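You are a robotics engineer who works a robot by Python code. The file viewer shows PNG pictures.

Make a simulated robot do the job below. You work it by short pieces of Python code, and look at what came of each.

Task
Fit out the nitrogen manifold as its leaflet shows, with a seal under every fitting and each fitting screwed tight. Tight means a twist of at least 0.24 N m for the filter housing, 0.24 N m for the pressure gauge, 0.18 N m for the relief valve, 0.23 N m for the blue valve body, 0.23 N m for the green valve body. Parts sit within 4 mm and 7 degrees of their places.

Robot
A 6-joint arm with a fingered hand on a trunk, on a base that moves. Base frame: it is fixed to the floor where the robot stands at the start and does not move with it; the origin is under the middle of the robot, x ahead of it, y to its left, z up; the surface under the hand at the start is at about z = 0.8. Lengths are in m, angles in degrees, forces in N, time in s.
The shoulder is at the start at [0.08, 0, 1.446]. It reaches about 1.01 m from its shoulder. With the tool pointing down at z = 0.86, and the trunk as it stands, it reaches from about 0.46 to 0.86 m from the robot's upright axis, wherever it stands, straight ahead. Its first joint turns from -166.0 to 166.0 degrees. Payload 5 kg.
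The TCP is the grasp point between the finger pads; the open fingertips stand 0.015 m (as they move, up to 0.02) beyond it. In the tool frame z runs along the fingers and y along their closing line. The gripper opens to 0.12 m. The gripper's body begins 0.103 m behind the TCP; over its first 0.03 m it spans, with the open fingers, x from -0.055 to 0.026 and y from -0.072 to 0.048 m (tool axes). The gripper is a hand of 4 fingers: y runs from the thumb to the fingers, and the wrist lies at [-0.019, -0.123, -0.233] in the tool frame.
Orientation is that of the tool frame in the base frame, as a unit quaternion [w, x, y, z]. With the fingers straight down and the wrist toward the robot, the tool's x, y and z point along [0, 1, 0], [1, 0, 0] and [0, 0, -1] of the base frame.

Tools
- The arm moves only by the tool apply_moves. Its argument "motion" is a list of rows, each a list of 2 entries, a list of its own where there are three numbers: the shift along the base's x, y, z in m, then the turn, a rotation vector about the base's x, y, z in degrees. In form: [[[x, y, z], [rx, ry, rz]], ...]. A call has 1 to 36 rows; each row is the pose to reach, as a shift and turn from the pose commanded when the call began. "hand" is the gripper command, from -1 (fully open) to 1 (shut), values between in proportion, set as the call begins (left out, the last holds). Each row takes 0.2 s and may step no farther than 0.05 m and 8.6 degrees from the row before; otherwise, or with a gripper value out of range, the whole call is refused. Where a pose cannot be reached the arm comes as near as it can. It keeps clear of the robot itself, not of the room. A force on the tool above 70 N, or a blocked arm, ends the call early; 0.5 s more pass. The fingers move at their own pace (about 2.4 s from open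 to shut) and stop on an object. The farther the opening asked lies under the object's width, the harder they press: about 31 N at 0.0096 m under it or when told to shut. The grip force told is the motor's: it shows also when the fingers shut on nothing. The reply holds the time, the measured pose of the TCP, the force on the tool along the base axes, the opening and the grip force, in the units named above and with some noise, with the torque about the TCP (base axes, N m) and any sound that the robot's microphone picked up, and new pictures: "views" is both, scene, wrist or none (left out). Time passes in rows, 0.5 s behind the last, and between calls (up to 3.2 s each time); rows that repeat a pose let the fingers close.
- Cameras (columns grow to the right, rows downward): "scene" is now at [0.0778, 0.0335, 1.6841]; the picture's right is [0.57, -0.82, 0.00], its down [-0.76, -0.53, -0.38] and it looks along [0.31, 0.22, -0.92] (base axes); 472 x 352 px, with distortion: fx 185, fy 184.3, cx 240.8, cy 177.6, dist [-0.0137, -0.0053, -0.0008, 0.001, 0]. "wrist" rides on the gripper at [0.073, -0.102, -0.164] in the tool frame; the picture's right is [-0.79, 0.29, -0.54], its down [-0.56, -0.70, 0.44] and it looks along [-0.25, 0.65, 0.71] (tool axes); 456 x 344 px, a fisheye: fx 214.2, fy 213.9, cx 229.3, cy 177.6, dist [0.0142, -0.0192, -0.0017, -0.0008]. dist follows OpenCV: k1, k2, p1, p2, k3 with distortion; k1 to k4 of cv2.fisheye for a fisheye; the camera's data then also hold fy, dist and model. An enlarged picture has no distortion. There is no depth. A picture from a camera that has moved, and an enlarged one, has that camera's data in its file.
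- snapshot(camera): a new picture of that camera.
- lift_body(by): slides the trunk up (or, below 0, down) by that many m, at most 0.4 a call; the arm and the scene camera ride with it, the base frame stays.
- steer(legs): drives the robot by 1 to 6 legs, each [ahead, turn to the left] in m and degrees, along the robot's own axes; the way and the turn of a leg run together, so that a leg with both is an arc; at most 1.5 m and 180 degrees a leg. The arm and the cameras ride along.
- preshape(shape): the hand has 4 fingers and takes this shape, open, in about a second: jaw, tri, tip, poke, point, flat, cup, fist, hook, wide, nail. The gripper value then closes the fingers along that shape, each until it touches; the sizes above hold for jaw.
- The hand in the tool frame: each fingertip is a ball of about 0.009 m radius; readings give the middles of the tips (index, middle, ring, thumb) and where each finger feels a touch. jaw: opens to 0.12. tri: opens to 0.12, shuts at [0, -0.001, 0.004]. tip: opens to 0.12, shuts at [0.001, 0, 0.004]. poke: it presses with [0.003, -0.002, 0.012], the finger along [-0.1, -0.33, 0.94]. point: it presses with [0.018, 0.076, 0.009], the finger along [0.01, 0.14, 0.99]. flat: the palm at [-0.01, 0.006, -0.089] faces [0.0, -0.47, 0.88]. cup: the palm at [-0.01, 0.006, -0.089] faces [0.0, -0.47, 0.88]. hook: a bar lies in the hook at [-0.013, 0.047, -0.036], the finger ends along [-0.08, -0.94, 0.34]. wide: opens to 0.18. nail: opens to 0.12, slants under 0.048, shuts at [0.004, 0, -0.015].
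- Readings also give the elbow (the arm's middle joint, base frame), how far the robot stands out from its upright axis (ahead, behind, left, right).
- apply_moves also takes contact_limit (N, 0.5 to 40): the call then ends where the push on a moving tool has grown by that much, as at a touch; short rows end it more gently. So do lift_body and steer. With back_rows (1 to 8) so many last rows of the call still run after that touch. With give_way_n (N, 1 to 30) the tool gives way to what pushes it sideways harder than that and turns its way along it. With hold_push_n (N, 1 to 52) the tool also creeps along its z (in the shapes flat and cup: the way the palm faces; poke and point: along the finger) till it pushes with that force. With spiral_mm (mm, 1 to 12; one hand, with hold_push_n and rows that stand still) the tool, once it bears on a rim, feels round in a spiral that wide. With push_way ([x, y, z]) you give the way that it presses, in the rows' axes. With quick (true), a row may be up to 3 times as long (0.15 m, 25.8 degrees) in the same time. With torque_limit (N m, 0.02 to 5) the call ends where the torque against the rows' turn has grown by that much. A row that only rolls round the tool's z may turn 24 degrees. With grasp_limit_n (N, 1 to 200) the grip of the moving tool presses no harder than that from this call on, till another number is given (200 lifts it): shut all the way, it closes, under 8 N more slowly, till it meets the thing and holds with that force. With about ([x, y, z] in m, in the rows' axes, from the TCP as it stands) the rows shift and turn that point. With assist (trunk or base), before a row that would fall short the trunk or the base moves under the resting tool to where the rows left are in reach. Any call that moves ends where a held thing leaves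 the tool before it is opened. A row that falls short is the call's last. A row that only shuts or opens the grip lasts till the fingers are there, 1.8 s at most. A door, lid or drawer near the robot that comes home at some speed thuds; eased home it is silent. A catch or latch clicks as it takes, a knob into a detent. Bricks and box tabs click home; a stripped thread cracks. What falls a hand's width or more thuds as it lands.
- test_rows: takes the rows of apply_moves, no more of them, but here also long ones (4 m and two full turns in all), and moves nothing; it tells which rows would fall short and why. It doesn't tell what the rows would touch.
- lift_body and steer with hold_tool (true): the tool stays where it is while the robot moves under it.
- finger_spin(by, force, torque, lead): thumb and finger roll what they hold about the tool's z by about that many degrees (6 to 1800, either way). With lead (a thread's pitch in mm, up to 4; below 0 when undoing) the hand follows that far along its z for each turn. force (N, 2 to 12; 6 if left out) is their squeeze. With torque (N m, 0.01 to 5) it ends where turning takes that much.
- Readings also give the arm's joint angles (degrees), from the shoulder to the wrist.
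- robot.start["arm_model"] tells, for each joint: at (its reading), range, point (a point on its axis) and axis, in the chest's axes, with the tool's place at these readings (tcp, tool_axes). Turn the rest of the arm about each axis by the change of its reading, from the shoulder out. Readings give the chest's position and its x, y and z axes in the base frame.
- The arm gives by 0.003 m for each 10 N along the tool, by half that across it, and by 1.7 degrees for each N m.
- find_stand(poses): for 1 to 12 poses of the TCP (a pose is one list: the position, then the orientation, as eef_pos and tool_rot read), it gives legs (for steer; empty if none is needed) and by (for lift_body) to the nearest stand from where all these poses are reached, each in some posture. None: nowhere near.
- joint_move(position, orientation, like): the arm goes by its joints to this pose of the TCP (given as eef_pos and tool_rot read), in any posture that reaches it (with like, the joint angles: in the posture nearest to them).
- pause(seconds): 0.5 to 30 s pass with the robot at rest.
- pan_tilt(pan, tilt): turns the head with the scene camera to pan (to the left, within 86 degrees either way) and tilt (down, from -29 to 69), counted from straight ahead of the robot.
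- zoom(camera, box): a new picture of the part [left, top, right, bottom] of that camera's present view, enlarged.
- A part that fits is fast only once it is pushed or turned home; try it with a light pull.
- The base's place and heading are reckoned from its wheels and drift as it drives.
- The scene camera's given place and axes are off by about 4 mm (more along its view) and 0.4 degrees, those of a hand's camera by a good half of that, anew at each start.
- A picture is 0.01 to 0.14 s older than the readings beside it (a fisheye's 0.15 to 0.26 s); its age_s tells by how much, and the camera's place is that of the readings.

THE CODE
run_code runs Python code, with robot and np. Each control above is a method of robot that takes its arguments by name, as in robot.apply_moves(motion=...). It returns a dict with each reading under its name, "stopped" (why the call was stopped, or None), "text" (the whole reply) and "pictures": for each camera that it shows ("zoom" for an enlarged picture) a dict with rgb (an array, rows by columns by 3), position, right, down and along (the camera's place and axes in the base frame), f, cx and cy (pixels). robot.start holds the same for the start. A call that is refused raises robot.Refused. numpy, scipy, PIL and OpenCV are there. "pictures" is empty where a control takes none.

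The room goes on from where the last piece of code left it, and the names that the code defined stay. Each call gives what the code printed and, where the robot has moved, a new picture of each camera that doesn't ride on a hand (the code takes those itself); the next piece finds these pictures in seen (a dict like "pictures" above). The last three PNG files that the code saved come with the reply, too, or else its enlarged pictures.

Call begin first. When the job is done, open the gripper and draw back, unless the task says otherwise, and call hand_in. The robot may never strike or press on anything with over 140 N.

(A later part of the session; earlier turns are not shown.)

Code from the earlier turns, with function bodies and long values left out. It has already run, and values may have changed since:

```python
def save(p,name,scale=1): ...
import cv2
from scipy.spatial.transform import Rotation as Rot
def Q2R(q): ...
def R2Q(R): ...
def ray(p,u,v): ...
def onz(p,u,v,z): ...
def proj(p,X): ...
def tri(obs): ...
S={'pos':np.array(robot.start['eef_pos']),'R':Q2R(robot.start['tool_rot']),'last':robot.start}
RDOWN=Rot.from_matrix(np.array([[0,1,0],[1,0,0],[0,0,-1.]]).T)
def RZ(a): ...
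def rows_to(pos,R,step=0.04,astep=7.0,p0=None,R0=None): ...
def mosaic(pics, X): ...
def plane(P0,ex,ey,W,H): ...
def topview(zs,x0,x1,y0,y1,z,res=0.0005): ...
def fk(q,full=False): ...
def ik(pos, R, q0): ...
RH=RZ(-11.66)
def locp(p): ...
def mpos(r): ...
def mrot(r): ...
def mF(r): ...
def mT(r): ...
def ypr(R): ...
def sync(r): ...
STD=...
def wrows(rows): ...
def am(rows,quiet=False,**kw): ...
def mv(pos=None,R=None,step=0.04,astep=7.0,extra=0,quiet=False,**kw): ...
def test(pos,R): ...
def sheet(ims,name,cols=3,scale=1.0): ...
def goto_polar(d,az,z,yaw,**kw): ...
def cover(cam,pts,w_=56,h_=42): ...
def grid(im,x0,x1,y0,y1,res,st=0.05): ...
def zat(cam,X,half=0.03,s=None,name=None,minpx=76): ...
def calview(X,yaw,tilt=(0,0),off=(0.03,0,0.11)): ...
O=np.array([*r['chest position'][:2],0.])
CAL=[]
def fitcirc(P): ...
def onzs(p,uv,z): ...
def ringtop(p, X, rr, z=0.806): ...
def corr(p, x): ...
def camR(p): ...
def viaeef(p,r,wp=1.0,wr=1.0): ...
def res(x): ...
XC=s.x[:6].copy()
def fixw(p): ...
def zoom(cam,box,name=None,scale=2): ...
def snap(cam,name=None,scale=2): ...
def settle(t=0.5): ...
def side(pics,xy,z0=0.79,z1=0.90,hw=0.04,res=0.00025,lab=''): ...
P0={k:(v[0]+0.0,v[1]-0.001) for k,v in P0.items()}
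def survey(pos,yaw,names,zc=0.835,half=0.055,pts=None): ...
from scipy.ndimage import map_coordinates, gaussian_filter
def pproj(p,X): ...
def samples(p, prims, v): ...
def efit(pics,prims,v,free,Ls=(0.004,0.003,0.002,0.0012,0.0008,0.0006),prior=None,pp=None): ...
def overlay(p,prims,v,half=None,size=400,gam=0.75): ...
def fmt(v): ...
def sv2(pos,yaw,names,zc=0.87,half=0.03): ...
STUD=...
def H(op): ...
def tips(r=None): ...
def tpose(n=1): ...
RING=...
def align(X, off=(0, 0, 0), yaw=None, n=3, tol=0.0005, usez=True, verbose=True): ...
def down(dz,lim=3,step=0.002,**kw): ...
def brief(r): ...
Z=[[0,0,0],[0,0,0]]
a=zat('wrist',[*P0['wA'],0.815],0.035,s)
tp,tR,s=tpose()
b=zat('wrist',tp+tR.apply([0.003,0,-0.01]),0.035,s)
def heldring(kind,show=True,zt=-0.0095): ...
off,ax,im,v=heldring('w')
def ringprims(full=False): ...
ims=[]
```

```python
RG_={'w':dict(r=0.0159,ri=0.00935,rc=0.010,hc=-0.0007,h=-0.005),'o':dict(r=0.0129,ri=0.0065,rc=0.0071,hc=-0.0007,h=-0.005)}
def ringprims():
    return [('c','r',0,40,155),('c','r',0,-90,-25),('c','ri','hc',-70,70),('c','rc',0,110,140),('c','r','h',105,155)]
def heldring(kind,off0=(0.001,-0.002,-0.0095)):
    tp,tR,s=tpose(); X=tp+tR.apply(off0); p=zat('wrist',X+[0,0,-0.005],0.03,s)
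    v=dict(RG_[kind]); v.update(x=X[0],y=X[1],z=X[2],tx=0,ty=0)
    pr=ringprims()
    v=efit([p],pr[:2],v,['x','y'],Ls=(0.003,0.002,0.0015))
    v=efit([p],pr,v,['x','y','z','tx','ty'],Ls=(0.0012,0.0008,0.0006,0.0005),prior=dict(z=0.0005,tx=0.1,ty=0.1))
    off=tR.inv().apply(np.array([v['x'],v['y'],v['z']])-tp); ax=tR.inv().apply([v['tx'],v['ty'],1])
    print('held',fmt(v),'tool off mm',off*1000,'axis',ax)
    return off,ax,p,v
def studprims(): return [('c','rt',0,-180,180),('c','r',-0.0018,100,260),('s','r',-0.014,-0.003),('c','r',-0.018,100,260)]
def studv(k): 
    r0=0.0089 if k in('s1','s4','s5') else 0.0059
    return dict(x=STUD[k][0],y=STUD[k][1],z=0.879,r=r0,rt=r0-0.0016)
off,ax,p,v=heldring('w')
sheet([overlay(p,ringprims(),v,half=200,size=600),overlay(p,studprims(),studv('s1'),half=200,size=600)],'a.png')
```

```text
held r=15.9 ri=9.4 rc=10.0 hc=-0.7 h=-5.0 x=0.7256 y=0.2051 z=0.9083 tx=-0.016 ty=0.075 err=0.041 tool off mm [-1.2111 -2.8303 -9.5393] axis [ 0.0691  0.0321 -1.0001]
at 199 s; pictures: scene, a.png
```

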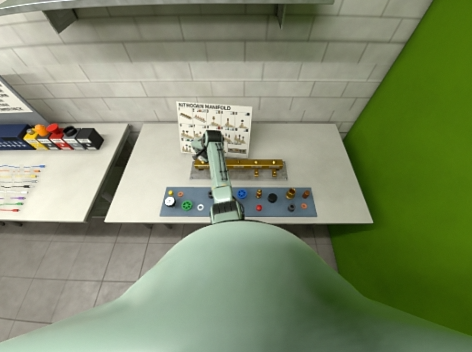

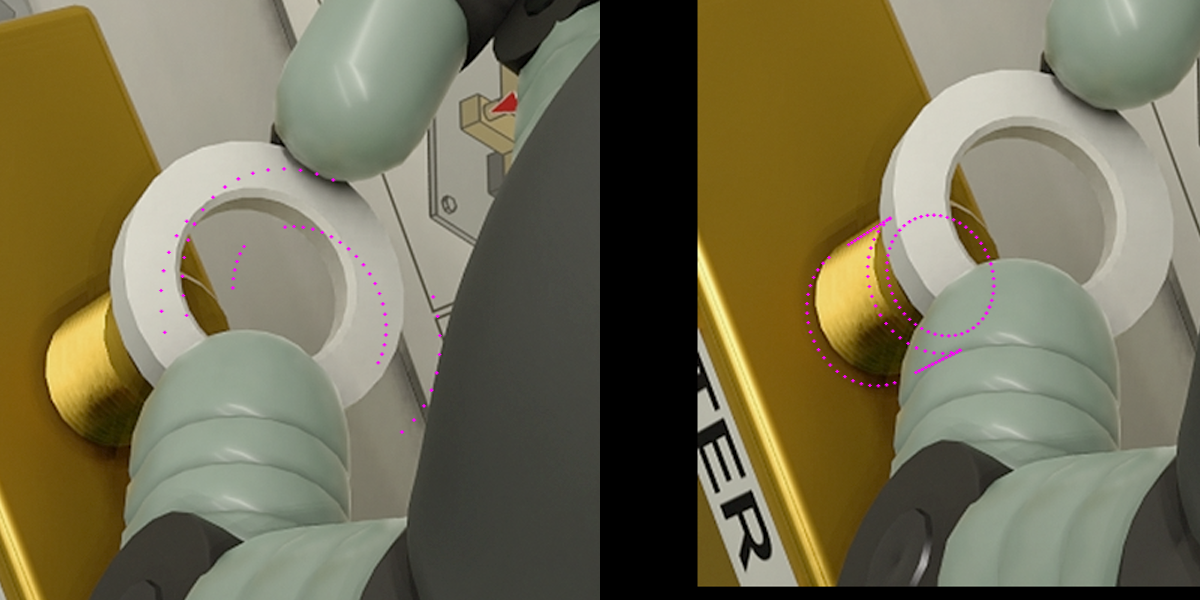

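```python
def coarse(p,prims,v,rng=0.006,st=0.0004):
    im=gaussian_filter(np.sqrt(np.array(p['rgb']).astype(np.float32)),(1.3,1.3,0)); gy,gx=np.gradient(im,axis=(0,1))
    P,T=samples(p,prims,v); uv=pproj(p,P); t=pproj(p,P+T*1e-4)-uv; t/=np.linalg.norm(t,axis=1)[:,None]; n=np.c_[t[:,1],-t[:,0]]
    g=np.arange(-rng,rng+1e-9,st); D=np.array([[a,b,0] for a in g for b in g])
    q=pproj(p,P[None]+D[:,None]); u=np.clip(np.round(q[...,0]).astype(int),0,im.shape[1]-1); w_=np.clip(np.round(q[...,1]).astype(int),0,im.shape[0]-1)
    m=np.linalg.norm(gx[w_,u]*n[None,:,0,None]+gy[w_,u]*n[None,:,1,None],axis=2); sc=np.sqrt(np.minimum(m,0.5)).mean(1)
    d=D[sc.argmax()]; v=dict(v); v['x']+=d[0]; v['y']+=d[1]; return v
def heldring(kind,off0=(0.004,-0.002,-0.009)):
    tp,tR,s=tpose(); X=tp+tR.apply(off0); p=zat('wrist',X+[0,0,-0.005],0.03,s)
    v=dict(RG_[kind]); v.update(x=X[0],y=X[1],z=X[2],tx=0,ty=0)
    pr=ringprims(); v=coarse(p,pr,v)
    v=efit([p],pr,v,['x','y','z','tx','ty'],Ls=(0.0012,0.0008,0.0006,0.0005),prior=dict(z=0.0005,tx=0.1,ty=0.1))
    off=tR.inv().apply(np.array([v['x'],v['y'],v['z']])-tp); ax=tR.inv().apply([v['tx'],v['ty'],1])
    print('held',fmt(v),'tool off mm',off*1000,'axis',ax)
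    return off,ax,p,v
off,ax,p,v=heldring('w')
sheet([overlay(p,ringprims(),v,half=150,size=600)],'a.png')
```

```text
held r=15.9 ri=9.4 rc=10.0 hc=-0.7 h=-5.0 x=0.7217 y=0.2100 z=0.9077 tx=-0.156 ty=0.130 err=0.057 tool off mm [ 4.9011 -2.6127 -8.981 ] axis [ 0.2014 -0.0399 -0.9995]
at 199 s; pictures: scene, a.png
```

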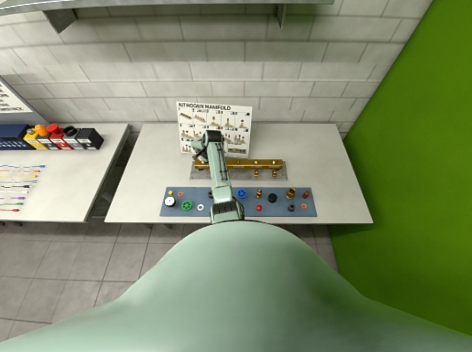

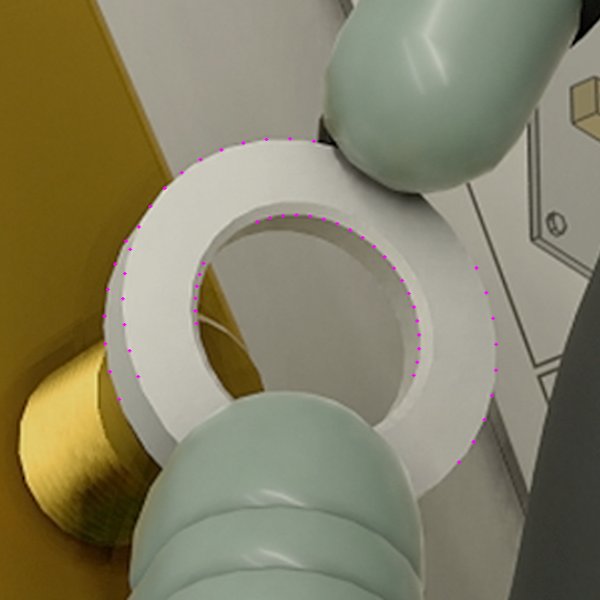

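```python
def align(X,off=(0,0,0),yaw=None,n=3,tol=0.0005,usez=True,verbose=True,ax=None,step=0.01):
    Rt=RZ(ypr(S['R'])[0] if yaw is None else yaw)*RDOWN
    if ax is not None:
        a=Rt.apply(np.array(ax)/np.linalg.norm(ax)); c=np.cross(a,[0,0,1]); Rt=Rot.from_rotvec(c/max(np.linalg.norm(c),1e-9)*np.arcsin(np.linalg.norm(c)))*Rt
    for i in range(n):
        tp,tR,s=tpose(); cur=tp+tR.apply(off); e=np.array(X)-cur
        if not usez: e[2]=0
        dR=Rt*tR.inv(); ang=dR.magnitude()
        if np.linalg.norm(e)<tol*1.4 and np.degrees(ang)<0.45: break
        if np.degrees(ang)<0.3: dR=Rot.identity()
        mv(S['pos']+e*(1 if np.linalg.norm(e)>0.0015 else 0.7)-(dR*tR).apply(off)+tR.apply(off),dR*S['R'],step=step,astep=4,quiet=True)
    else: tp,tR,s=tpose(); cur=tp+tR.apply(off)
    if verbose: print('aligned',cur,'err mm',((cur-np.array(X))*1000).round(1),ypr(tR).round(2))
    return s
s=align([*STUD['s1'],0.891],off,40,ax=ax)
off,ax,p,v=heldring('w',off)
sheet([overlay(p,ringprims(),v,half=150,size=600),overlay(p,studprims(),studv('s1'),half=150,size=600)],'a.png')
```

```text
aligned [0.7262 0.2077 0.8913] err mm [-0.2 -1.3  0.3] [40.42 -8.96  7.03]
held r=15.9 ri=9.4 rc=10.0 hc=-0.7 h=-5.0 x=0.7268 y=0.2073 z=0.8912 tx=0.013 ty=0.027 err=0.048 tool off mm [ 4.2822 -2.4392 -8.984 ] axis [ 0.207  -0.0126 -0.9787]
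at 204 s; pictures: scene, a.png
```

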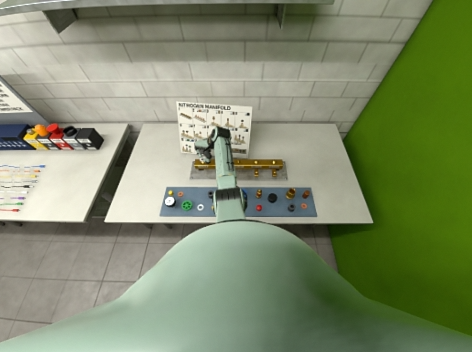

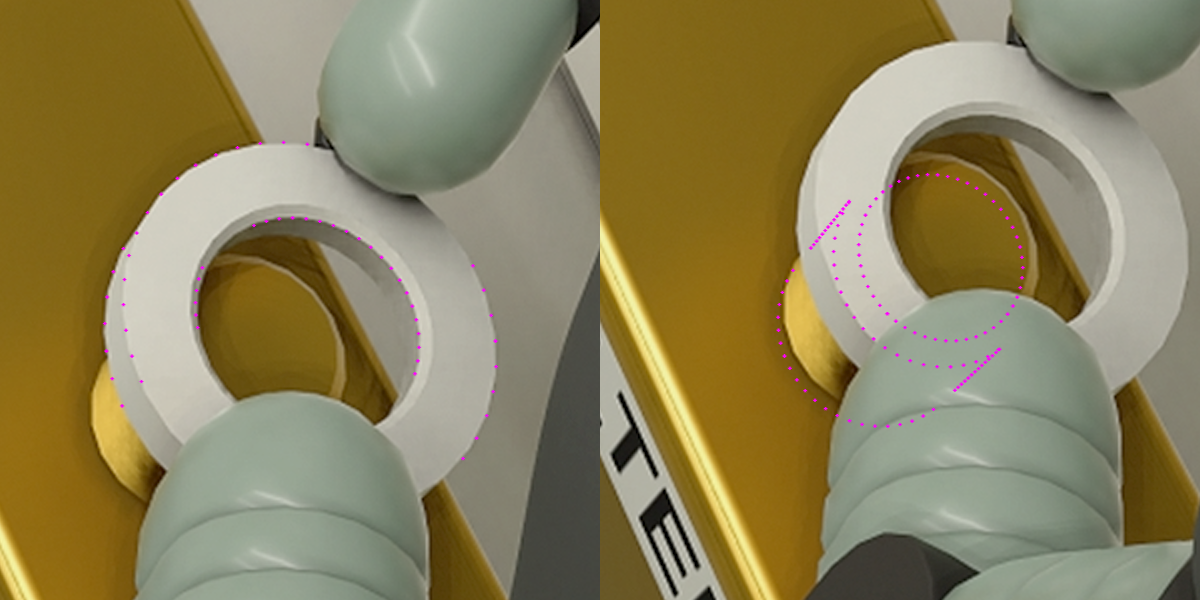

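```python
mv(S['pos']+[0.0002,0.0021,-0.004],step=0.002,extra=1)
off,ax,p,v=heldring('w',off); a=overlay(p,studprims(),studv('s1'),half=170,size=500)
r=down(0.022,2.5,0.001)
off,ax,p,v=heldring('w',off); b=overlay(p,ringprims(),v,half=170,size=500)
sheet([a,b],'a.png')
```

```text
t=204.8 p=[0.7289 0.2092 0.8789] ypr=[40.5 -8.9  7. ] F=[-1.7 -0.7 -0.4] T=[-0.01 -0.    0.02] op=0.021 ff=4.8 stop=None {'touch': [[-0.0017, 0.0126, -0.0065], None, None, [-0.0014, -0.0155, -0.0059]]}
held r=15.9 ri=9.4 rc=10.0 hc=-0.7 h=-5.0 x=0.7258 y=0.2100 z=0.8877 tx=0.009 ty=0.026 err=0.047 tool off mm [ 4.2558 -2.4071 -8.9098] axis [ 0.2077 -0.0155 -0.9785]
t=210.3 p=[0.7297 0.2086 0.8583] ypr=[40.5 -9.   7.1] F=[-0.2 -0.6 -0.1] T=[0. 0. 0.] op=0.021 ff=4.9 stop=stopped in row 22: the force on the tool changed by as much as was ask {'touch': [[-0.0006, 0.0132, -0.007], None, None, [-0.0015, -0.0164, -0.006]]}
held r=15.9 ri=9.4 rc=10.0 hc=-0.7 h=-5.0 x=0.7263 y=0.2087 z=0.8680 tx=0.004 ty=0.029 err=0.039 tool off mm [ 4.3165 -2.2536 -8.8494] axis [ 0.2134 -0.0178 -0.9772]
at 211 s; pictures: scene, a.png
```

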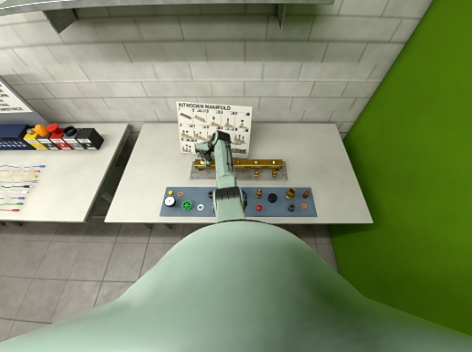

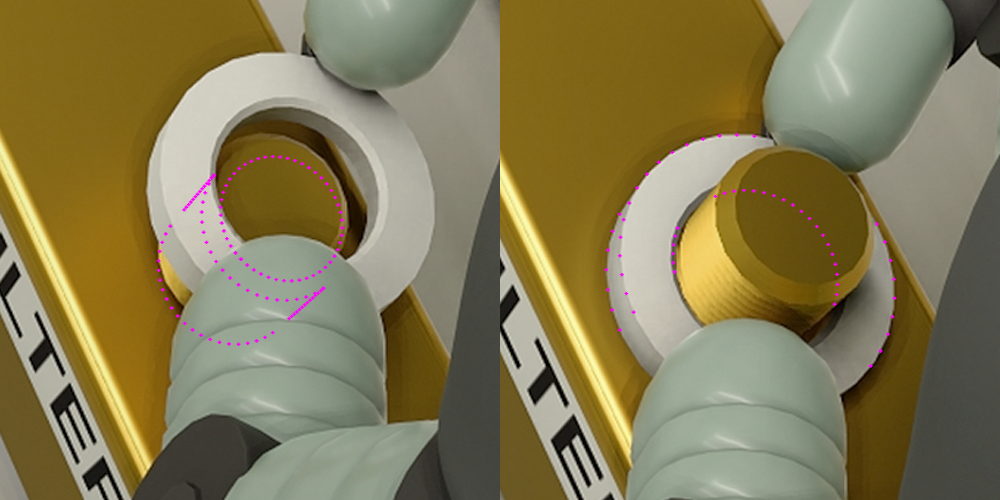

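```python
def release(op,up=0.05,n=5):
    r=mv(hand=H(op),extra=n,quiet=True)
    r=am([[[0,0,up*k/6],[0,0,0]] for k in range(1,7)],quiet=True); return r
release(0.042,0.06)
tp,tR,s=tpose(); a=zat('wrist',[*STUD['s1'],0.87],0.03,s)
v=efit([a],studprims()[:3],dict(studv('s1'),z=0.8805),['x','y'],Ls=(0.0015,0.001,0.0006)); print(fmt(v)); a=overlay(a,studprims()[:3],v,half=130,size=456)
def transit(xy,yaw,z=0.96,step=0.03):
    if S['pos'][2]<z-0.003: mv([*S['pos'][:2],z],step=0.02,quiet=True)
    return mv([*xy[:2],z],yaw,step=step,quiet=True)
def pickring(k,yaw,xoff=0.0015):
    kind=k[0]; D=2*RG_[kind]['r']
    transit(P0[k],yaw); mv(hand=H(D+0.008),extra=3,quiet=True)
    mv([*P0[k],0.85],yaw,step=0.02,extra=1,quiet=True)
    tp,tR,s=tpose(); p=zat('wrist',[*P0[k],0.81],0.03,s)
    v=dict(RG_[kind],x=P0[k][0],y=P0[k][1],z=0.8122); pr=[('c','r',0,-90,170),('c','ri','hc',-70,70)]
    v=coarse(p,pr,v); v=efit([p],pr,v,['x','y'],Ls=(0.001,0.0006)); print(k,fmt(v),P0[k]); a=overlay(p,pr,v,half=130,size=456)
    X=np.array([v['x'],v['y'],0.825]); off=(xoff,-0.001,-0.0155)
    mv(X-(RZ(yaw)*RDOWN).apply(off)+[0,0,0.003],yaw,step=0.01,quiet=True)
    align(X,off,yaw)
    r=down(0.013,2.5,0.001)
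    if not r['stopped']: r=down(0.003,2.5,0.001)
    assert abs(S['pos'][2]-0.8015)<0.0035
    r=am([Z]*6,hand=1,grasp_limit_n=6,hold_push_n=3)
    r=am([[[0,0,0.008*k],[0,0,0]] for k in range(1,5)])
    off,ax,p,v=heldring(kind,(0.003,-0.002,-0.009))
    return off,ax,[a,overlay(p,ringprims(),v,half=150,size=456)]
off,ax,ims=pickring('oA',70)
sheet([a]+ims,'a.png')
```

```text
x=0.7260 y=0.2094 z=0.8805 r=8.9 rt=7.3 err=0.091
oA r=12.9 ri=6.5 rc=7.1 hc=-0.7 h=-5.0 x=0.5496 y=0.3227 z=0.8122 err=0.072 (0.5497, 0.3228)
aligned [0.5505 0.3225 0.8249] err mm [ 0.9 -0.2 -0.1] [70.    0.31  0.16]
t=230.0 p=[0.5532 0.3239 0.8024] ypr=[70.1  0.4  0.2] F=[-1.   0.1  2.9] T=[0.07 0.   0.03] op=0.0338 ff=0.0 stop=stopped in row 11: the force on the tool changed by as much as was ask {'touch': [[0.0076, 0.0215, -0.0051], None, None, None]}
t=232.6 p=[0.5502 0.3223 0.8029] ypr=[70.1  0.4  0.2] F=[0.6 0.8 3. ] T=[ 0.01  0.02 -0.01] op=0.019 ff=5.9 stop=None {'mean force': [-0.41, -0.53, 3.3], 'touch': [[0.0022, 0.0127, -0.0084], None, None, [0.0023, -0.0145, -0.0087]]}
t=233.9 p=[0.5522 0.3234 0.8323] ypr=[70.1  0.4  0.2] F=[-0.3 -0.1  0.4] T=[ 0.04  0.04 -0.04] op=0.0194 ff=2.9 stop=None {'touch': [[0.0003, 0.0107, -0.0076], None, None, [0.0036, -0.0149, -0.0079]]}
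held r=12.9 ri=6.5 rc=7.1 hc=-0.7 h=-5.0 x=0.5486 y=0.3228 z=0.8425 tx=-0.009 ty=-0.015 err=0.035 tool off mm [ 1.9832 -1.0308 -9.3509] axis [-0.001  -0.0126 -1.0001]
at 234 s; pictures: scene, a.png
```

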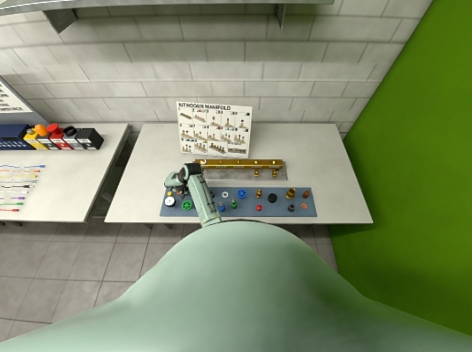

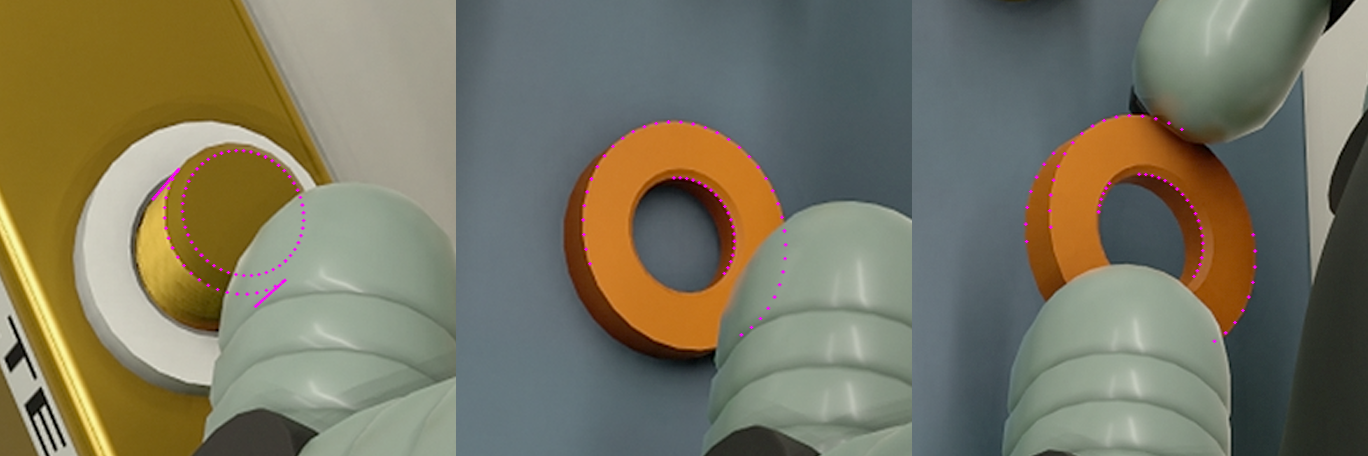

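```python
ZT=0.8805; ZB=0.8625
def studv(k): 
    r0=0.0089 if k in('s1','s4','s5') else 0.0059
    return dict(x=STUD[k][0],y=STUD[k][1],z=ZT,r=r0,rt=r0-0.0016)
def placering(kind,k,off,yaw=30,rel=True):
    transit(STUD[k],yaw,step=0.02); mv([*STUD[k],0.905],yaw,step=0.015,extra=1,quiet=True)
    off,ax,p,v=heldring(kind,off)
    align([*STUD[k],0.890],off,yaw,ax=ax if np.hypot(*ax[:2])>0.05 else None)
    off,ax,p,v=heldring(kind,off); a=overlay(p,studprims(),studv(k),half=150,size=456)
    e=np.array([STUD[k][0]-v['x'],STUD[k][1]-v['y'],0])
    if np.linalg.norm(e)>0.0008: mv(S['pos']+0.7*e,quiet=True)
    r=down(v['z']-0.0050-ZB+0.001,2.5,0.001)
    off,ax,p,v=heldring(kind,off); b=overlay(p,ringprims(),v,half=150,size=456)
    ims=[a,b]
    if v['z']<0.871 and rel:
        release(2*RG_[kind]['r']+0.008,0.06); mv(S['pos']+RZ(yaw).apply([0,-0.02,0]),quiet=True)
        tp,tR,s=tpose(); ims.append(zat('wrist',[*STUD[k],0.87],0.03,s)); print('released')
    return ims
ims=placering('o','s2',off); sheet(ims,'a.png')
```

```text
held r=12.9 ri=6.5 rc=7.1 hc=-0.7 h=-5.0 x=0.7247 y=0.1103 z=0.9131 tx=0.010 ty=-0.046 err=0.030 tool off mm [ 2.0377 -1.2764 -9.4423] axis [-0.0452 -0.0205 -0.9999]
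aligned [0.7255 0.1085 0.8905] err mm [ 0.3 -0.6  0.5] [29.97 -0.37 -0.12]
held r=12.9 ri=6.5 rc=7.1 hc=-0.7 h=-5.0 x=0.7254 y=0.1085 z=0.8905 tx=0.021 ty=-0.037 err=0.031 tool off mm [ 2.1908 -1.3146 -9.4413] axis [-0.0414 -0.0065 -1.    ]
t=250.6 p=[0.7256 0.1087 0.8622] ypr=[30.1 -0.5 -0.2] F=[0.2 0.5 0.9] T=[ 0.   -0.01  0.04] op=0.019 ff=4.6 stop=stopped in row 21: the force on the tool changed by as much as was ask {'touch': [[0.0012, 0.0125, -0.0071], None, None, [0.0037, -0.0143, -0.0083]]}
held r=12.9 ri=6.5 rc=7.1 hc=-0.7 h=-5.0 x=0.7243 y=0.1101 z=0.8725 tx=-0.029 ty=0.062 err=0.055 tool off mm [ 2.3411 -1.1432 -9.6052] axis [ 0.0689 -0.0011 -1.    ]
at 251 s; pictures: scene, a.png
```

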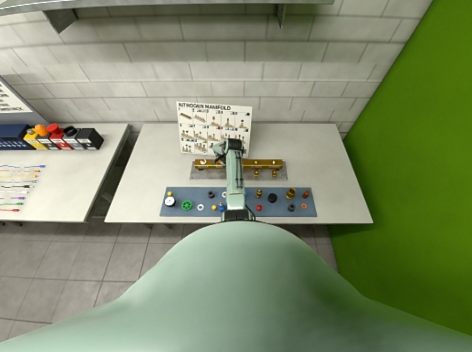

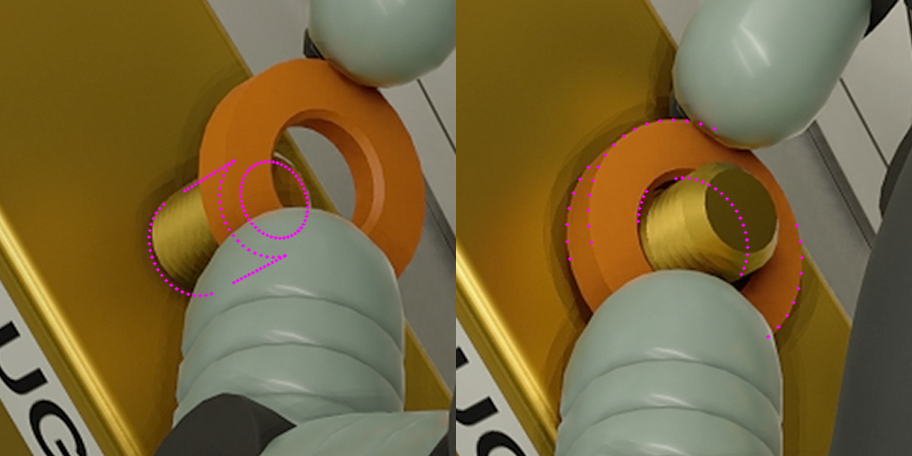

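```python
r=down(0.006,3.5,0.001)
off,ax,p,v=heldring('o',off); b=overlay(p,ringprims(),v,half=150,size=456)
ims=[b]
if v['z']<0.8705:
    release(0.034,0.06); mv(S['pos']+RZ(30).apply([0,-0.02,0]),quiet=True)
    tp,tR,s=tpose(); ims.append(zat('wrist',[*STUD['s2'],0.87],0.03,s)); print('released')
sheet(ims,'a.png')
```

```text
t=252.8 p=[0.7268 0.1086 0.8565] ypr=[30.1 -0.5 -0.2] F=[-0.1 -0.3  3.4] T=[0.01 0.04 0.  ] op=0.0183 ff=6.1 stop=None {'touch': [[0.0009, 0.0118, -0.007], None, None, [0.0034, -0.014, -0.0075]]}
held r=12.9 ri=6.5 rc=7.1 hc=-0.7 h=-5.0 x=0.7251 y=0.1090 z=0.8667 tx=-0.007 ty=0.035 err=0.077 tool off mm [ 2.3803 -0.9433 -9.357 ] axis [ 0.0357  0.004  -1.    ]
released
at 258 s; pictures: scene, a.png
```

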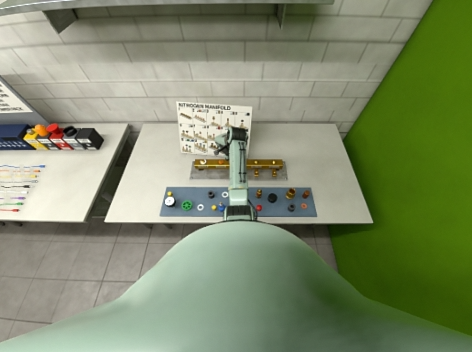

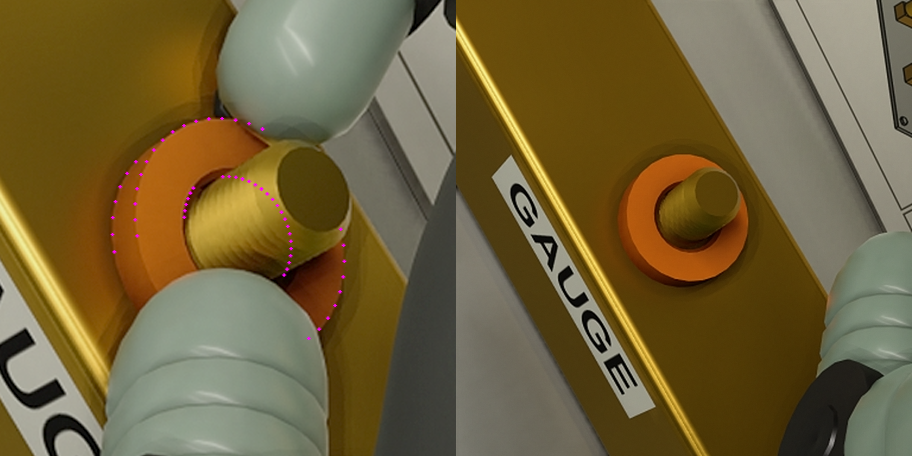

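```python
def jm(pos,R,like=None):
    kw={} if like is None else dict(like=list(like))
    r=robot.joint_move(position=(RH.apply(pos)+O).tolist(),orientation=R2Q(RH*R),**kw); sync(r); print(brief(r),r['joint angles']); return r
mv([0.62,0.1,1.08],20,quiet=True)
JHOME=S['last']['joint angles']
Rs=Rot.from_matrix(np.array([[-0.83,0,0.56],[0.56,0,0.83],[0,1,0]]).T/np.hypot(.83,.56))
for pos in([0.58,0.15,1.33],[0.6,0.2,1.3]):
    q,e=ik(np.array(pos)-[0,0,1.446],Rs,[0,40,0,100,60,-60,0]); print(q.round(0),e)
    q,e=ik(np.array(pos)-[0,0,1.446],Rs,[0,40,0,100,-60,60,0]); print(q.round(0),e)
print(test([0.6,0.2,1.3],Rs))
```

```text
[ 10.  16.   0. 107. 111. -65. -25.] 1.1741773065249788e-12
[ 10.  16.   0. 107. -69.  65. 155.] 8.815951962676473e-13
[  4.  16.   0. 101. 111. -61. -33.] 4.682954799174749e-13
[  4.  16.   0. 101. -69.  61. 147.] 1.825389453926912e-13
every row is in reach
at 260 s; pictures: scene
```

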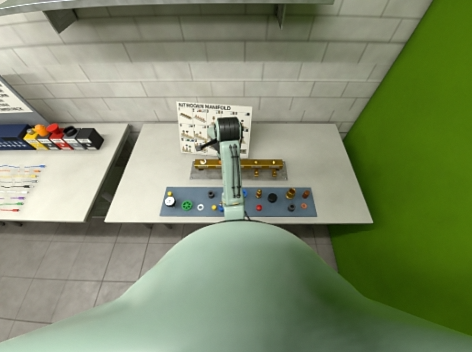

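```python
mv([0.6,0.2,1.3],Rs,astep=5,extra=2); robot.pan_tilt(pan=10,tilt=35)
def handview(axis,lab):
    r=settle(); tp=mpos(r); tR=mrot(r)
    s=snap('scene'); p=zat('scene',tp+tR.apply([0,0,-0.04]),0.10,s)
    res=0.0004; e=np.array([0,1,0]) if axis=='x' else np.array([1,0,0]); hw=0.09
    im=mosaic([p],plane(tp+tR.apply(-e*hw+[0,0,-0.12]),tR.apply(e*2*hw),tR.apply([0,0,0.15]),int(2*hw/res),int(0.15/res))).copy()
    for z in np.arange(-0.12,0.03,0.01):
        for u in np.arange(-hw,hw,0.01): cv2.circle(im,(int((u+hw)/res),int((z+0.12)/res)),2 if abs(u)<1e-6 or abs(z)<1e-6 else 1,(255,0,255) if abs(u)<1e-6 or abs(z)<1e-6 else (0,255,255),-1)
    cv2.putText(im,lab,(5,15),0,0.5,(255,0,0),1); return im
ims=[]
for sh,ops in(('nail',(0.034,0.04)),('tip',(0.03,0.06)),('tri',(0.035,0.065))):
    robot.preshape(shape=sh)
    for op in ops:
        mv(hand=H(op),extra=5,quiet=True); ims.append(handview('x',f'{sh} {op}'))
sheet(ims,'a.png',cols=3,scale=1.3)
```

```text
t=264.3 p=[0.6003 0.2002 1.2999] ypr=[-0.3  0.1 57.3] F=[-0.2  0.4  0.1] T=[ 0.01 -0.01  0.01] op=0.0358 ff=0.1 stop=None {'mean force': [0.05, 0.11, 0.32]}
at 286 s; pictures: scene, a.png
```

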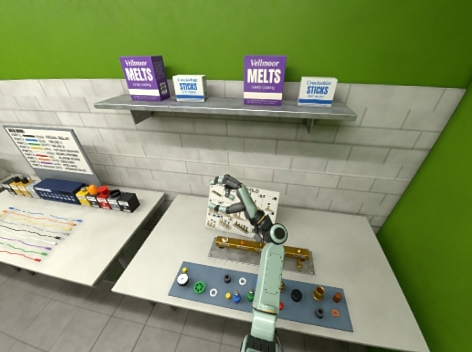

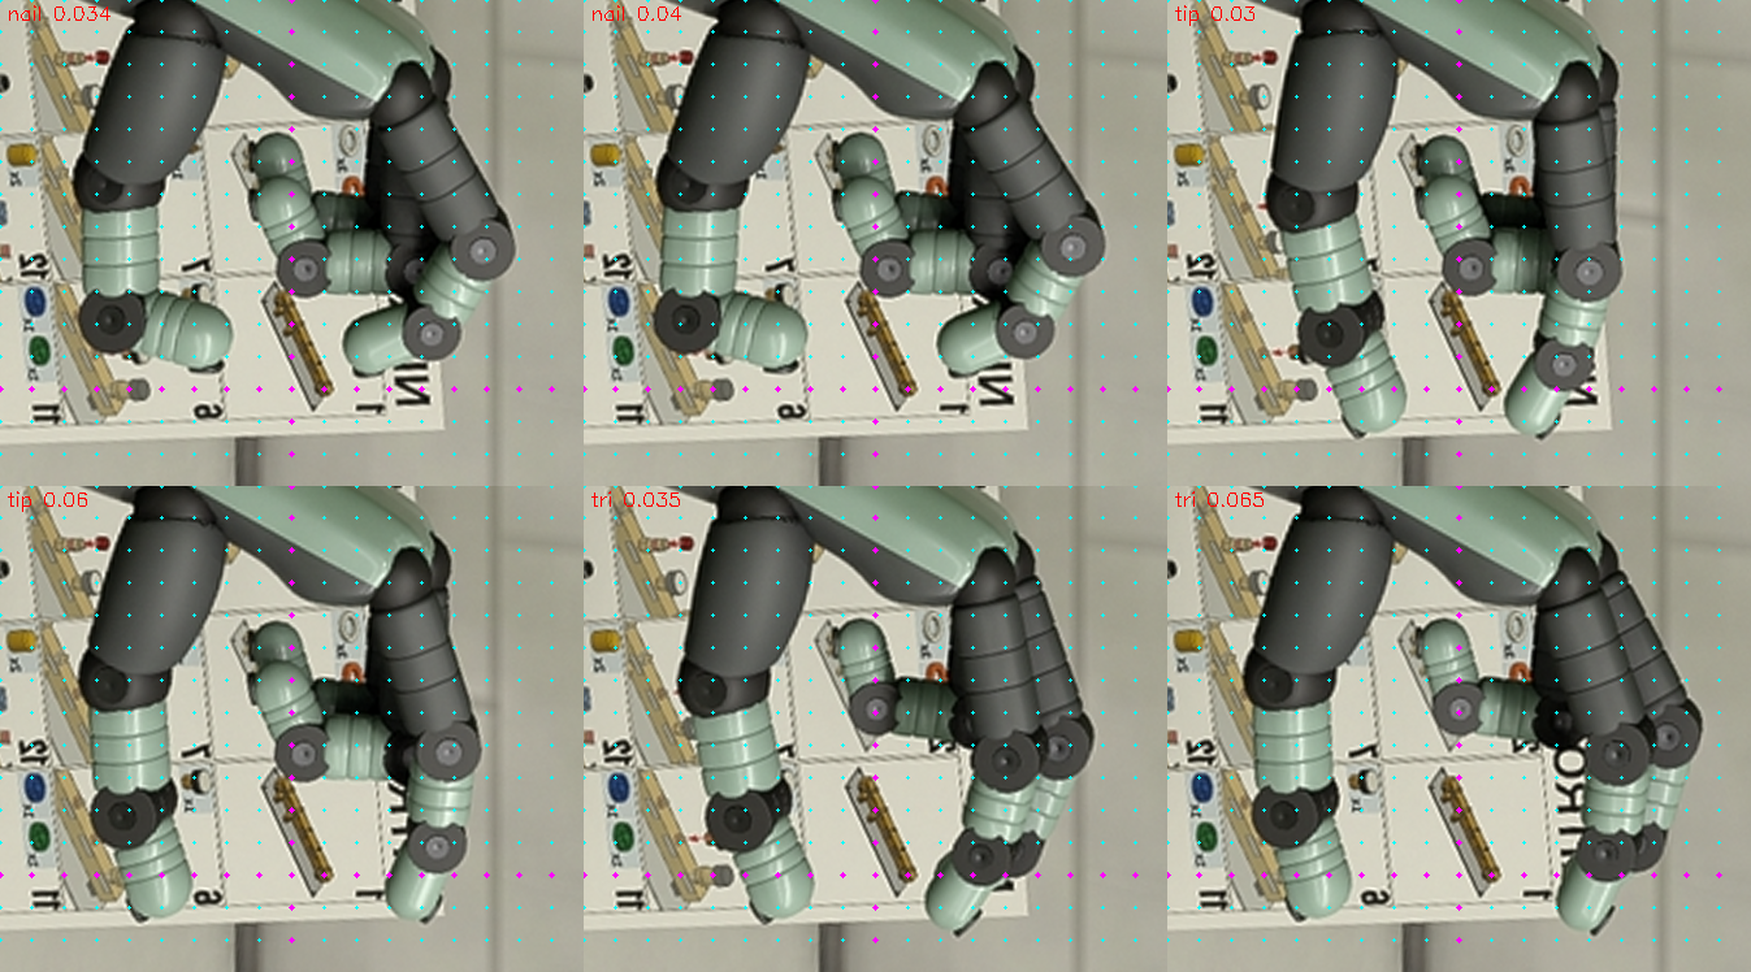

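```python
mv([0.62,0.1,1.08],20,astep=5); robot.pan_tilt(pan=0,tilt=58); robot.preshape(shape='nail'); mv(hand=H(0.034),extra=4,quiet=True)
def handpts(shape,op):
    h=op/2
    ring=[(-0.034,-0.008,-0.068,.009),(-0.034,0,-0.051,.0095),(-0.035,0.03,-0.049,.0095),(-0.036,0.035,-0.09,.011)]
    mid=[(-0.012,-0.004,-0.056,.009),(-0.012,0.004,-0.037,.0095),(-0.013,0.036,-0.037,.0095),(-0.013,0.035,-0.09,.011)]
    if shape=='nail':
        th=[(0.003,-h-0.010,-0.0155,.0105),(0.002,-h-0.039,-0.021,.012),(0.002,-0.056,-0.06,.014),(0,-0.035,-0.11,.02)]
        ix=[(0.003,h+0.009,-0.015,.009),(0.003,h+0.027,-0.018,.009),(0.005,h+0.042,-0.043,.0105),(0.008,0.035,-0.09,.012)]
    else:
        th=[(0,-h-0.010,0.003,.0105),(0,-h-0.023,-0.018,.0125),(0,-0.042-h*0.33,-0.058,.014),(0,-0.035,-0.11,.02)]
        if shape=='tip': ix=[(0.001,h+0.009,0.005,.009),(0.002,h+0.017,-0.008,.009),(0.004,0.031+h*0.6,-0.037,.0105),(0.008,0.035,-0.09,.012)]
        else:
            ix=[(0.011,h+0.009,0.005,.009),(0.011,h+0.016,-0.006,.009),(0.011,0.031+h*0.6,-0.036,.0105),(0.01,0.035,-0.09,.012)]
            mid=[(-0.011,h+0.009,0.005,.009),(-0.012,h+0.025,-0.006,.009),(-0.013,0.046+h*0.6,-0.042,.0105),(-0.013,0.04,-0.09,.012)]
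    palm=[(-0.045,0.02,-0.10,.018),(0.01,0.02,-0.10,.018)]
    out=[]
    for ch in(th,ix,mid,ring,palm):
        ch=np.array(ch)
        for a,b in zip(ch[:-1],ch[1:]): out+=[a+(b-a)*t for t in np.linspace(0,1,7)]
    return np.array(out)
SH=dict(yA=[(.0105,.829)],yB=[(.0105,.829)],sA=[(.017,.838)],sB=[(.017,.838)],bw=[(.026,.823)],gw=[(.026,.823)],rel=[(.016,.825),(.0135,.862),(.007,.873)],cap=[(.024,.832)],hou=[(.023,.83),(.0185,.869)],ele=[(.014,.855)],gau=[(.026,.857)],bv=[(.0175,.848),(.008,.886),(.004,.90)],gv=[(.0175,.848),(.008,.886),(.004,.90)],red=[(.014,.828)],wB=[(.016,.8125)],wC=[(.016,.8125)],oB=[(.013,.8125)])
OBST={k:[(*P0[k],r,z) for r,z in v] for k,v in SH.items()}
def clear(shape,op,tcp,yaw,excl=(),R=None):
    hp=handpts(shape,op); X=np.array(tcp)+(RZ(yaw)*RDOWN if R is None else R).apply(hp[:,:3]); best=(1,None)
    for k,cs in OBST.items():
        if k in excl: continue
        for x,y,r,z in cs:
            dr=np.hypot(X[:,0]-x,X[:,1]-y)-r; dz=X[:,2]-z
            d=(np.hypot(np.maximum(dr,0),np.maximum(dz,0))+np.minimum(np.maximum(dr,dz),0)-hp[:,3]).min()
            if d<best[0]: best=(d,k)
    return best
def yawscan(shape,op,tcp,excl,rng=range(-130,131,10)):
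    print(excl,' '.join(f'{y}:{clear(shape,op,tcp,y,excl)[0]*1000:.0f}' for y in rng))
P0['oB']=(0.477,-0.326)
for k,op in(('oB',0.034),('wB',0.04),('wC',0.04)): yawscan('nail',op,[*P0[k],0.801],(k,))
```

```text
t=290.0 p=[0.6211 0.0998 1.0802] ypr=[19.9  0.1 -0.1] F=[ 0.5 -0.2  0.5] T=[-0.05  0.03 -0.02] op=0.0629 ff=0.0 stop=None 
('oB',) -130:-6 -120:-4 -110:2 -100:-1 -90:-10 -80:-16 -70:-15 -60:-8 -50:1 -40:-8 -30:-16 -20:-22 -10:-12 0:-4 10:-3 20:-7 30:-11 40:-10 50:-5 60:-1 70:0 80:-5 90:-10 100:-12 110:-8 120:0 130:5
('wB',) -130:1 -120:11 -110:3 -100:-6 -90:-13 -80:-13 -70:-6 -60:3 -50:13 -40:14 -30:12 -20:4 -10:-0 0:-0 10:5 20:2 30:-5 40:-7 50:-3 60:4 70:-1 80:-8 90:-10 100:-7 110:-0 120:8 130:9
('wC',) -130:4 -120:-6 -110:-13 -100:-14 -90:-14 -80:-14 -70:-9 -60:2 -50:0 -40:-2 -30:0 -20:8 -10:17 0:18 10:16 20:16 30:19 40:11 50:2 60:-5 70:-9 80:-11 90:-10 100:-6 110:2 120:8 130:4
at 295 s; pictures: scene
```

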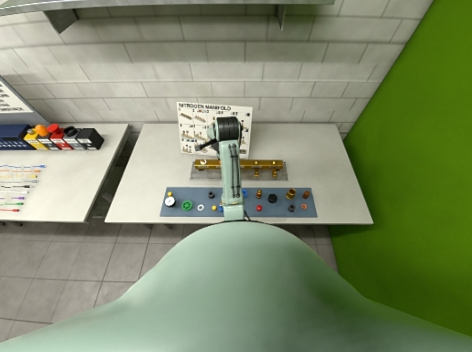

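```python
def placering(kind,k,off,yaw=30,rel=True):
    transit(STUD[k],yaw,step=0.02); mv([*STUD[k],0.905],yaw,step=0.015,extra=1,quiet=True)
    off,ax,p,v=heldring(kind,off)
    align([*STUD[k],0.890],off,yaw,ax=ax if np.hypot(*ax[:2])>0.05 else None)
    off,ax,p,v=heldring(kind,off); a=overlay(p,studprims(),studv(k),half=150,size=456)
    e=np.array([STUD[k][0]-v['x'],STUD[k][1]-v['y'],0])
    if np.linalg.norm(e)>0.0008: mv(S['pos']+0.7*e,quiet=True)
    r=down(v['z']-0.0050-ZB,3,0.001)
    off,ax,p,v=heldring(kind,off)
    if 0.8695<v['z']<0.880:
        r=down(v['z']-0.0050-ZB,3.5,0.001); off,ax,p,v=heldring(kind,off)
    b=overlay(p,ringprims(),v,half=150,size=456); ims=[a,b]
    if v['z']<0.871 and rel:
        release(2*RG_[kind]['r']+0.008,0.06); mv(S['pos']+RZ(yaw).apply([0,-0.02,0]),quiet=True)
        tp,tR,s=tpose(); ims.append(zat('wrist',[*STUD[k],0.87],0.03,s)); print('released')
    return ims
P0['wB']=(0.545,0.084)
off,ax,ims=pickring('wB',-42,xoff=0.001)
sheet(ims,'b.png')
if abs(off[2]+0.009)<0.002 and S['last']['opening']>0.015:
    ims+=placering('w','s4',off,yaw=10); sheet(ims,'b.png')
```

```text
wB r=15.9 ri=9.4 rc=10.0 hc=-0.7 h=-5.0 x=0.5455 y=0.0811 z=0.8122 err=0.051 (0.545, 0.084)
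aligned [0.5461 0.0813 0.8243] err mm [ 0.7  0.2 -0.7] [-41.79  -0.22  -0.08]
t=307.4 p=[0.5449 0.0801 0.8024] ypr=[-41.8  -0.   -0.2] F=[-1.5  0.5  1.5] T=[-0.01 -0.04  0.03] op=0.0396 ff=0.1 stop=stopped in row 10: the force on the tool changed by as much as was ask {'touch': [[0.0074, 0.0238, -0.0053], None, None, None]}
t=309.9 p=[0.5449 0.0801 0.8029] ypr=[-41.8  -0.1  -0.1] F=[-0.9 -0.7  3.6] T=[ 0.03 -0.    0.01] op=0.0244 ff=5.9 stop=None {'mean force': [-0.33, -0.16, 3.75], 'touch': [[0.0008, 0.0146, -0.0085], None, None, [0.0054, -0.0171, -0.0095]]}
t=311.0 p=[0.5451 0.0786 0.8345] ypr=[-41.8  -0.1  -0.1] F=[ 0.4 -0.4 -0.6] T=[-0.02  0.01  0.01] op=0.0249 ff=3.0 stop=None {'touch': [[0.0009, 0.0143, -0.008], None, None, [0.0062, -0.0158, -0.0083]]}
held r=15.9 ri=9.4 rc=10.0 hc=-0.7 h=-5.0 x=0.5466 y=0.0826 z=0.8430 tx=-0.001 ty=-0.001 err=0.031 tool off mm [ 3.5357 -1.3909 -9.674 ] axis [-0.0042 -0.0018 -1.    ]
held r=15.9 ri=9.4 rc=10.0 hc=-0.7 h=-5.0 x=0.7210 y=-0.0887 z=0.9149 tx=-0.007 ty=0.027 err=0.066 tool off mm [ 3.8377 -1.6863 -9.4906] axis [ 0.0256 -0.003  -1.0001]
aligned [ 0.7237 -0.091   0.8902] err mm [ 1.1 -0.2  0.2] [10.15  0.01 -0.1 ]
held r=15.9 ri=9.4 rc=10.0 hc=-0.7 h=-5.0 x=0.7236 y=-0.0910 z=0.8901 tx=-0.006 ty=0.009 err=0.041 tool off mm [ 3.7808 -1.6883 -9.4431] axis [ 0.0078 -0.0041 -1.    ]
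t=328.3 p=[ 0.7253 -0.0954  0.8584] ypr=[10.2  0.1 -0.1] F=[-0.6 -0.7  1.1] T=[-0.01  0.03 -0.04] op=0.0223 ff=2.9 stop=None {'touch': [[-0.0007, 0.0133, -0.0071], None, None, [0.0006, -0.0155, -0.0074]]}
held r=15.9 ri=9.4 rc=10.0 hc=-0.7 h=-5.0 x=0.7222 y=-0.0904 z=0.8673 tx=0.018 ty=0.016 err=0.069 tool off mm [ 5.4086 -1.7369 -9.3015] axis [ 0.0098  0.0203 -1.    ]
released
at 334 s; pictures: scene, b.png
```

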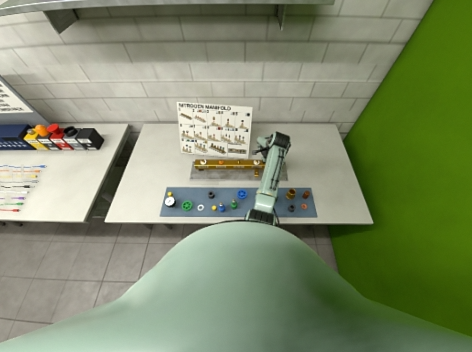

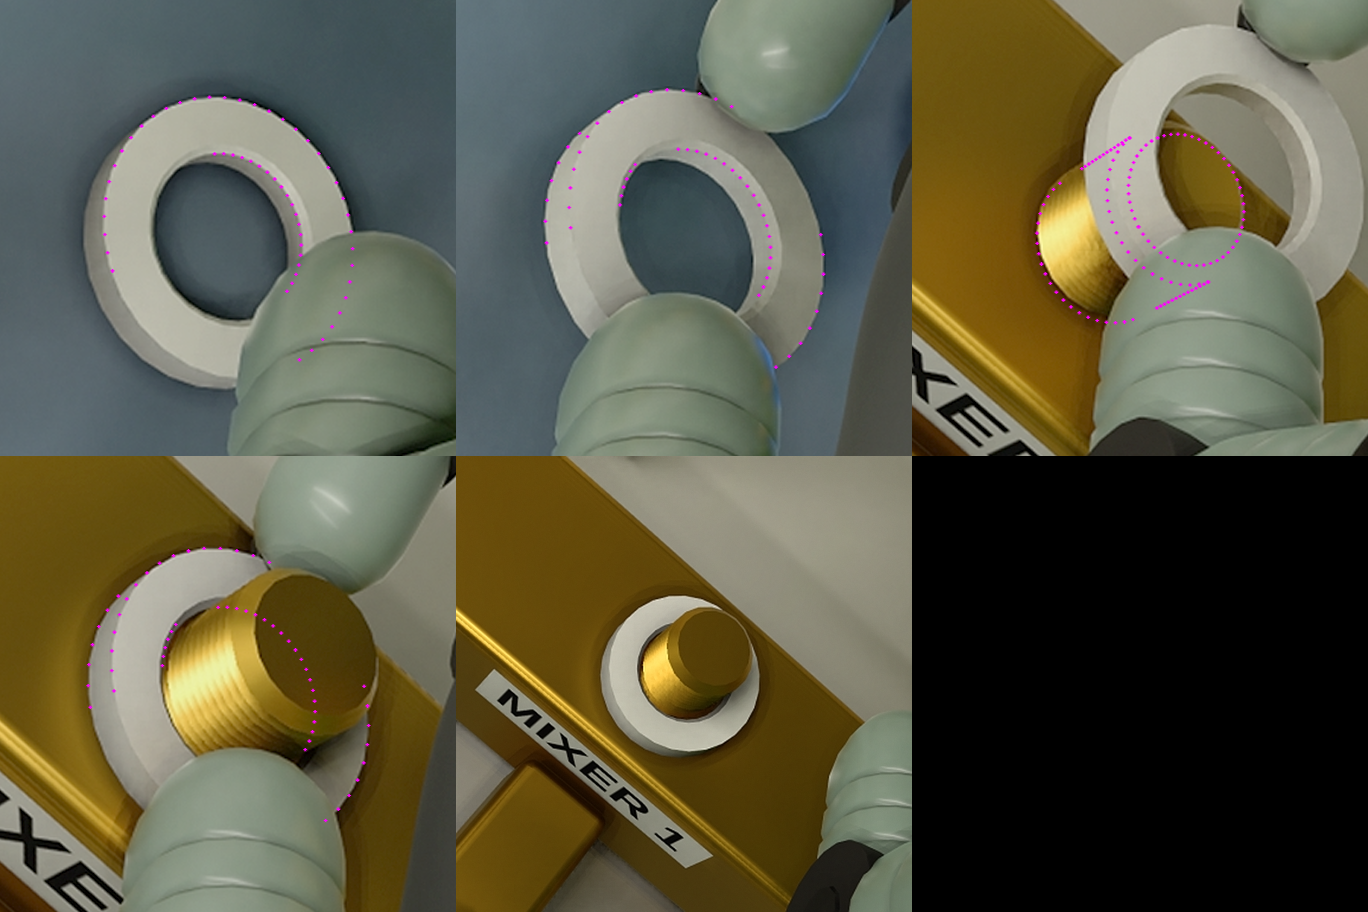

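```python
OBST.pop('wB'); print(test([*P0['wC'],0.80],20))
off,ax,ims=pickring('wC',20,xoff=0.001)
sheet(ims,'b.png')
if abs(off[2]+0.009)<0.002 and S['last']['opening']>0.015:
    ims+=placering('w','s5',off,yaw=0); sheet(ims,'b.png')
```

```text
every row is in reach
wC r=15.9 ri=9.4 rc=10.0 hc=-0.7 h=-5.0 x=0.4738 y=0.2066 z=0.8122 err=0.040 (0.4726, 0.207)
aligned [0.473  0.2065 0.8246] err mm [-0.8 -0.  -0.4] [19.97  0.06  0.02]
t=348.2 p=[0.4757 0.2063 0.8029] ypr=[19.9  0.2 -0.1] F=[-0.4  0.2  0. ] T=[0.01 0.   0.  ] op=0.0407 ff=0.0 stop=stopped in row 9: the force on the tool changed by as much as was aske {'touch': [[0.0065, 0.0247, -0.0049], None, None, None]}
t=350.9 p=[0.4759 0.2064 0.8033] ypr=[19.9  0.   0. ] F=[-0.7 -1.2  2.5] T=[-0.    0.02 -0.01] op=0.0235 ff=6.6 stop=None {'mean force': [-0.32, -0.43, 3.46], 'touch': [[-0.001, 0.014, -0.0079], None, None, [0.0041, -0.0166, -0.0086]]}
t=352.2 p=[0.4734 0.2061 0.8322] ypr=[19.9  0.2 -0.1] F=[-0.2  0.4  0.5] T=[-0.02 -0.01 -0.01] op=0.0236 ff=6.2 stop=None {'touch': [[-0.0012, 0.013, -0.0069], None, None, [0.0017, -0.016, -0.0073]]}
held r=15.9 ri=9.4 rc=10.0 hc=-0.7 h=-5.0 x=0.4712 y=0.2072 z=0.8432 tx=-0.053 ty=0.046 err=0.032 tool off mm [ 2.6444 -1.3412 -9.7648] axis [ 0.0599 -0.0341 -1.0001]
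held r=15.9 ri=9.4 rc=10.0 hc=-0.7 h=-5.0 x=0.7182 y=-0.1876 z=0.9138 tx=-0.004 ty=0.103 err=0.062 tool off mm [ 2.8127 -1.1982 -9.6622] axis [ 0.1055 -0.0066 -0.9997]
aligned [ 0.7212 -0.1908  0.8892] err mm [-0.2 -0.  -0.8] [ 0.1  -0.58  5.88]
held r=15.9 ri=9.4 rc=10.0 hc=-0.7 h=-5.0 x=0.7201 y=-0.1904 z=0.8894 tx=-0.078 ty=-0.024 err=0.055 tool off mm [ 3.2978 -2.3605 -9.7396] axis [ 0.079  -0.0876 -0.9963]
t=368.5 p=[ 0.7237 -0.1941  0.8744] ypr=[ 0.1 -0.6  5.8] F=[ 0.5 -0.2 -0.1] T=[-0.04  0.01  0.01] op=0.0221 ff=5.8 stop=stopped in row 8: the force on the tool changed by as much as was aske {'touch': [[-0.0002, 0.0131, -0.0076], None, None, [0.0001, -0.016, -0.0063]]}
held r=15.9 ri=9.4 rc=10.0 hc=-0.7 h=-5.0 x=0.7217 y=-0.1912 z=0.8847 tx=-0.044 ty=-0.031 err=0.048 tool off mm [ 3.5584 -2.3012 -9.7256] axis [ 0.0711 -0.0534 -0.9975]
at 369 s; pictures: scene, b.png
```

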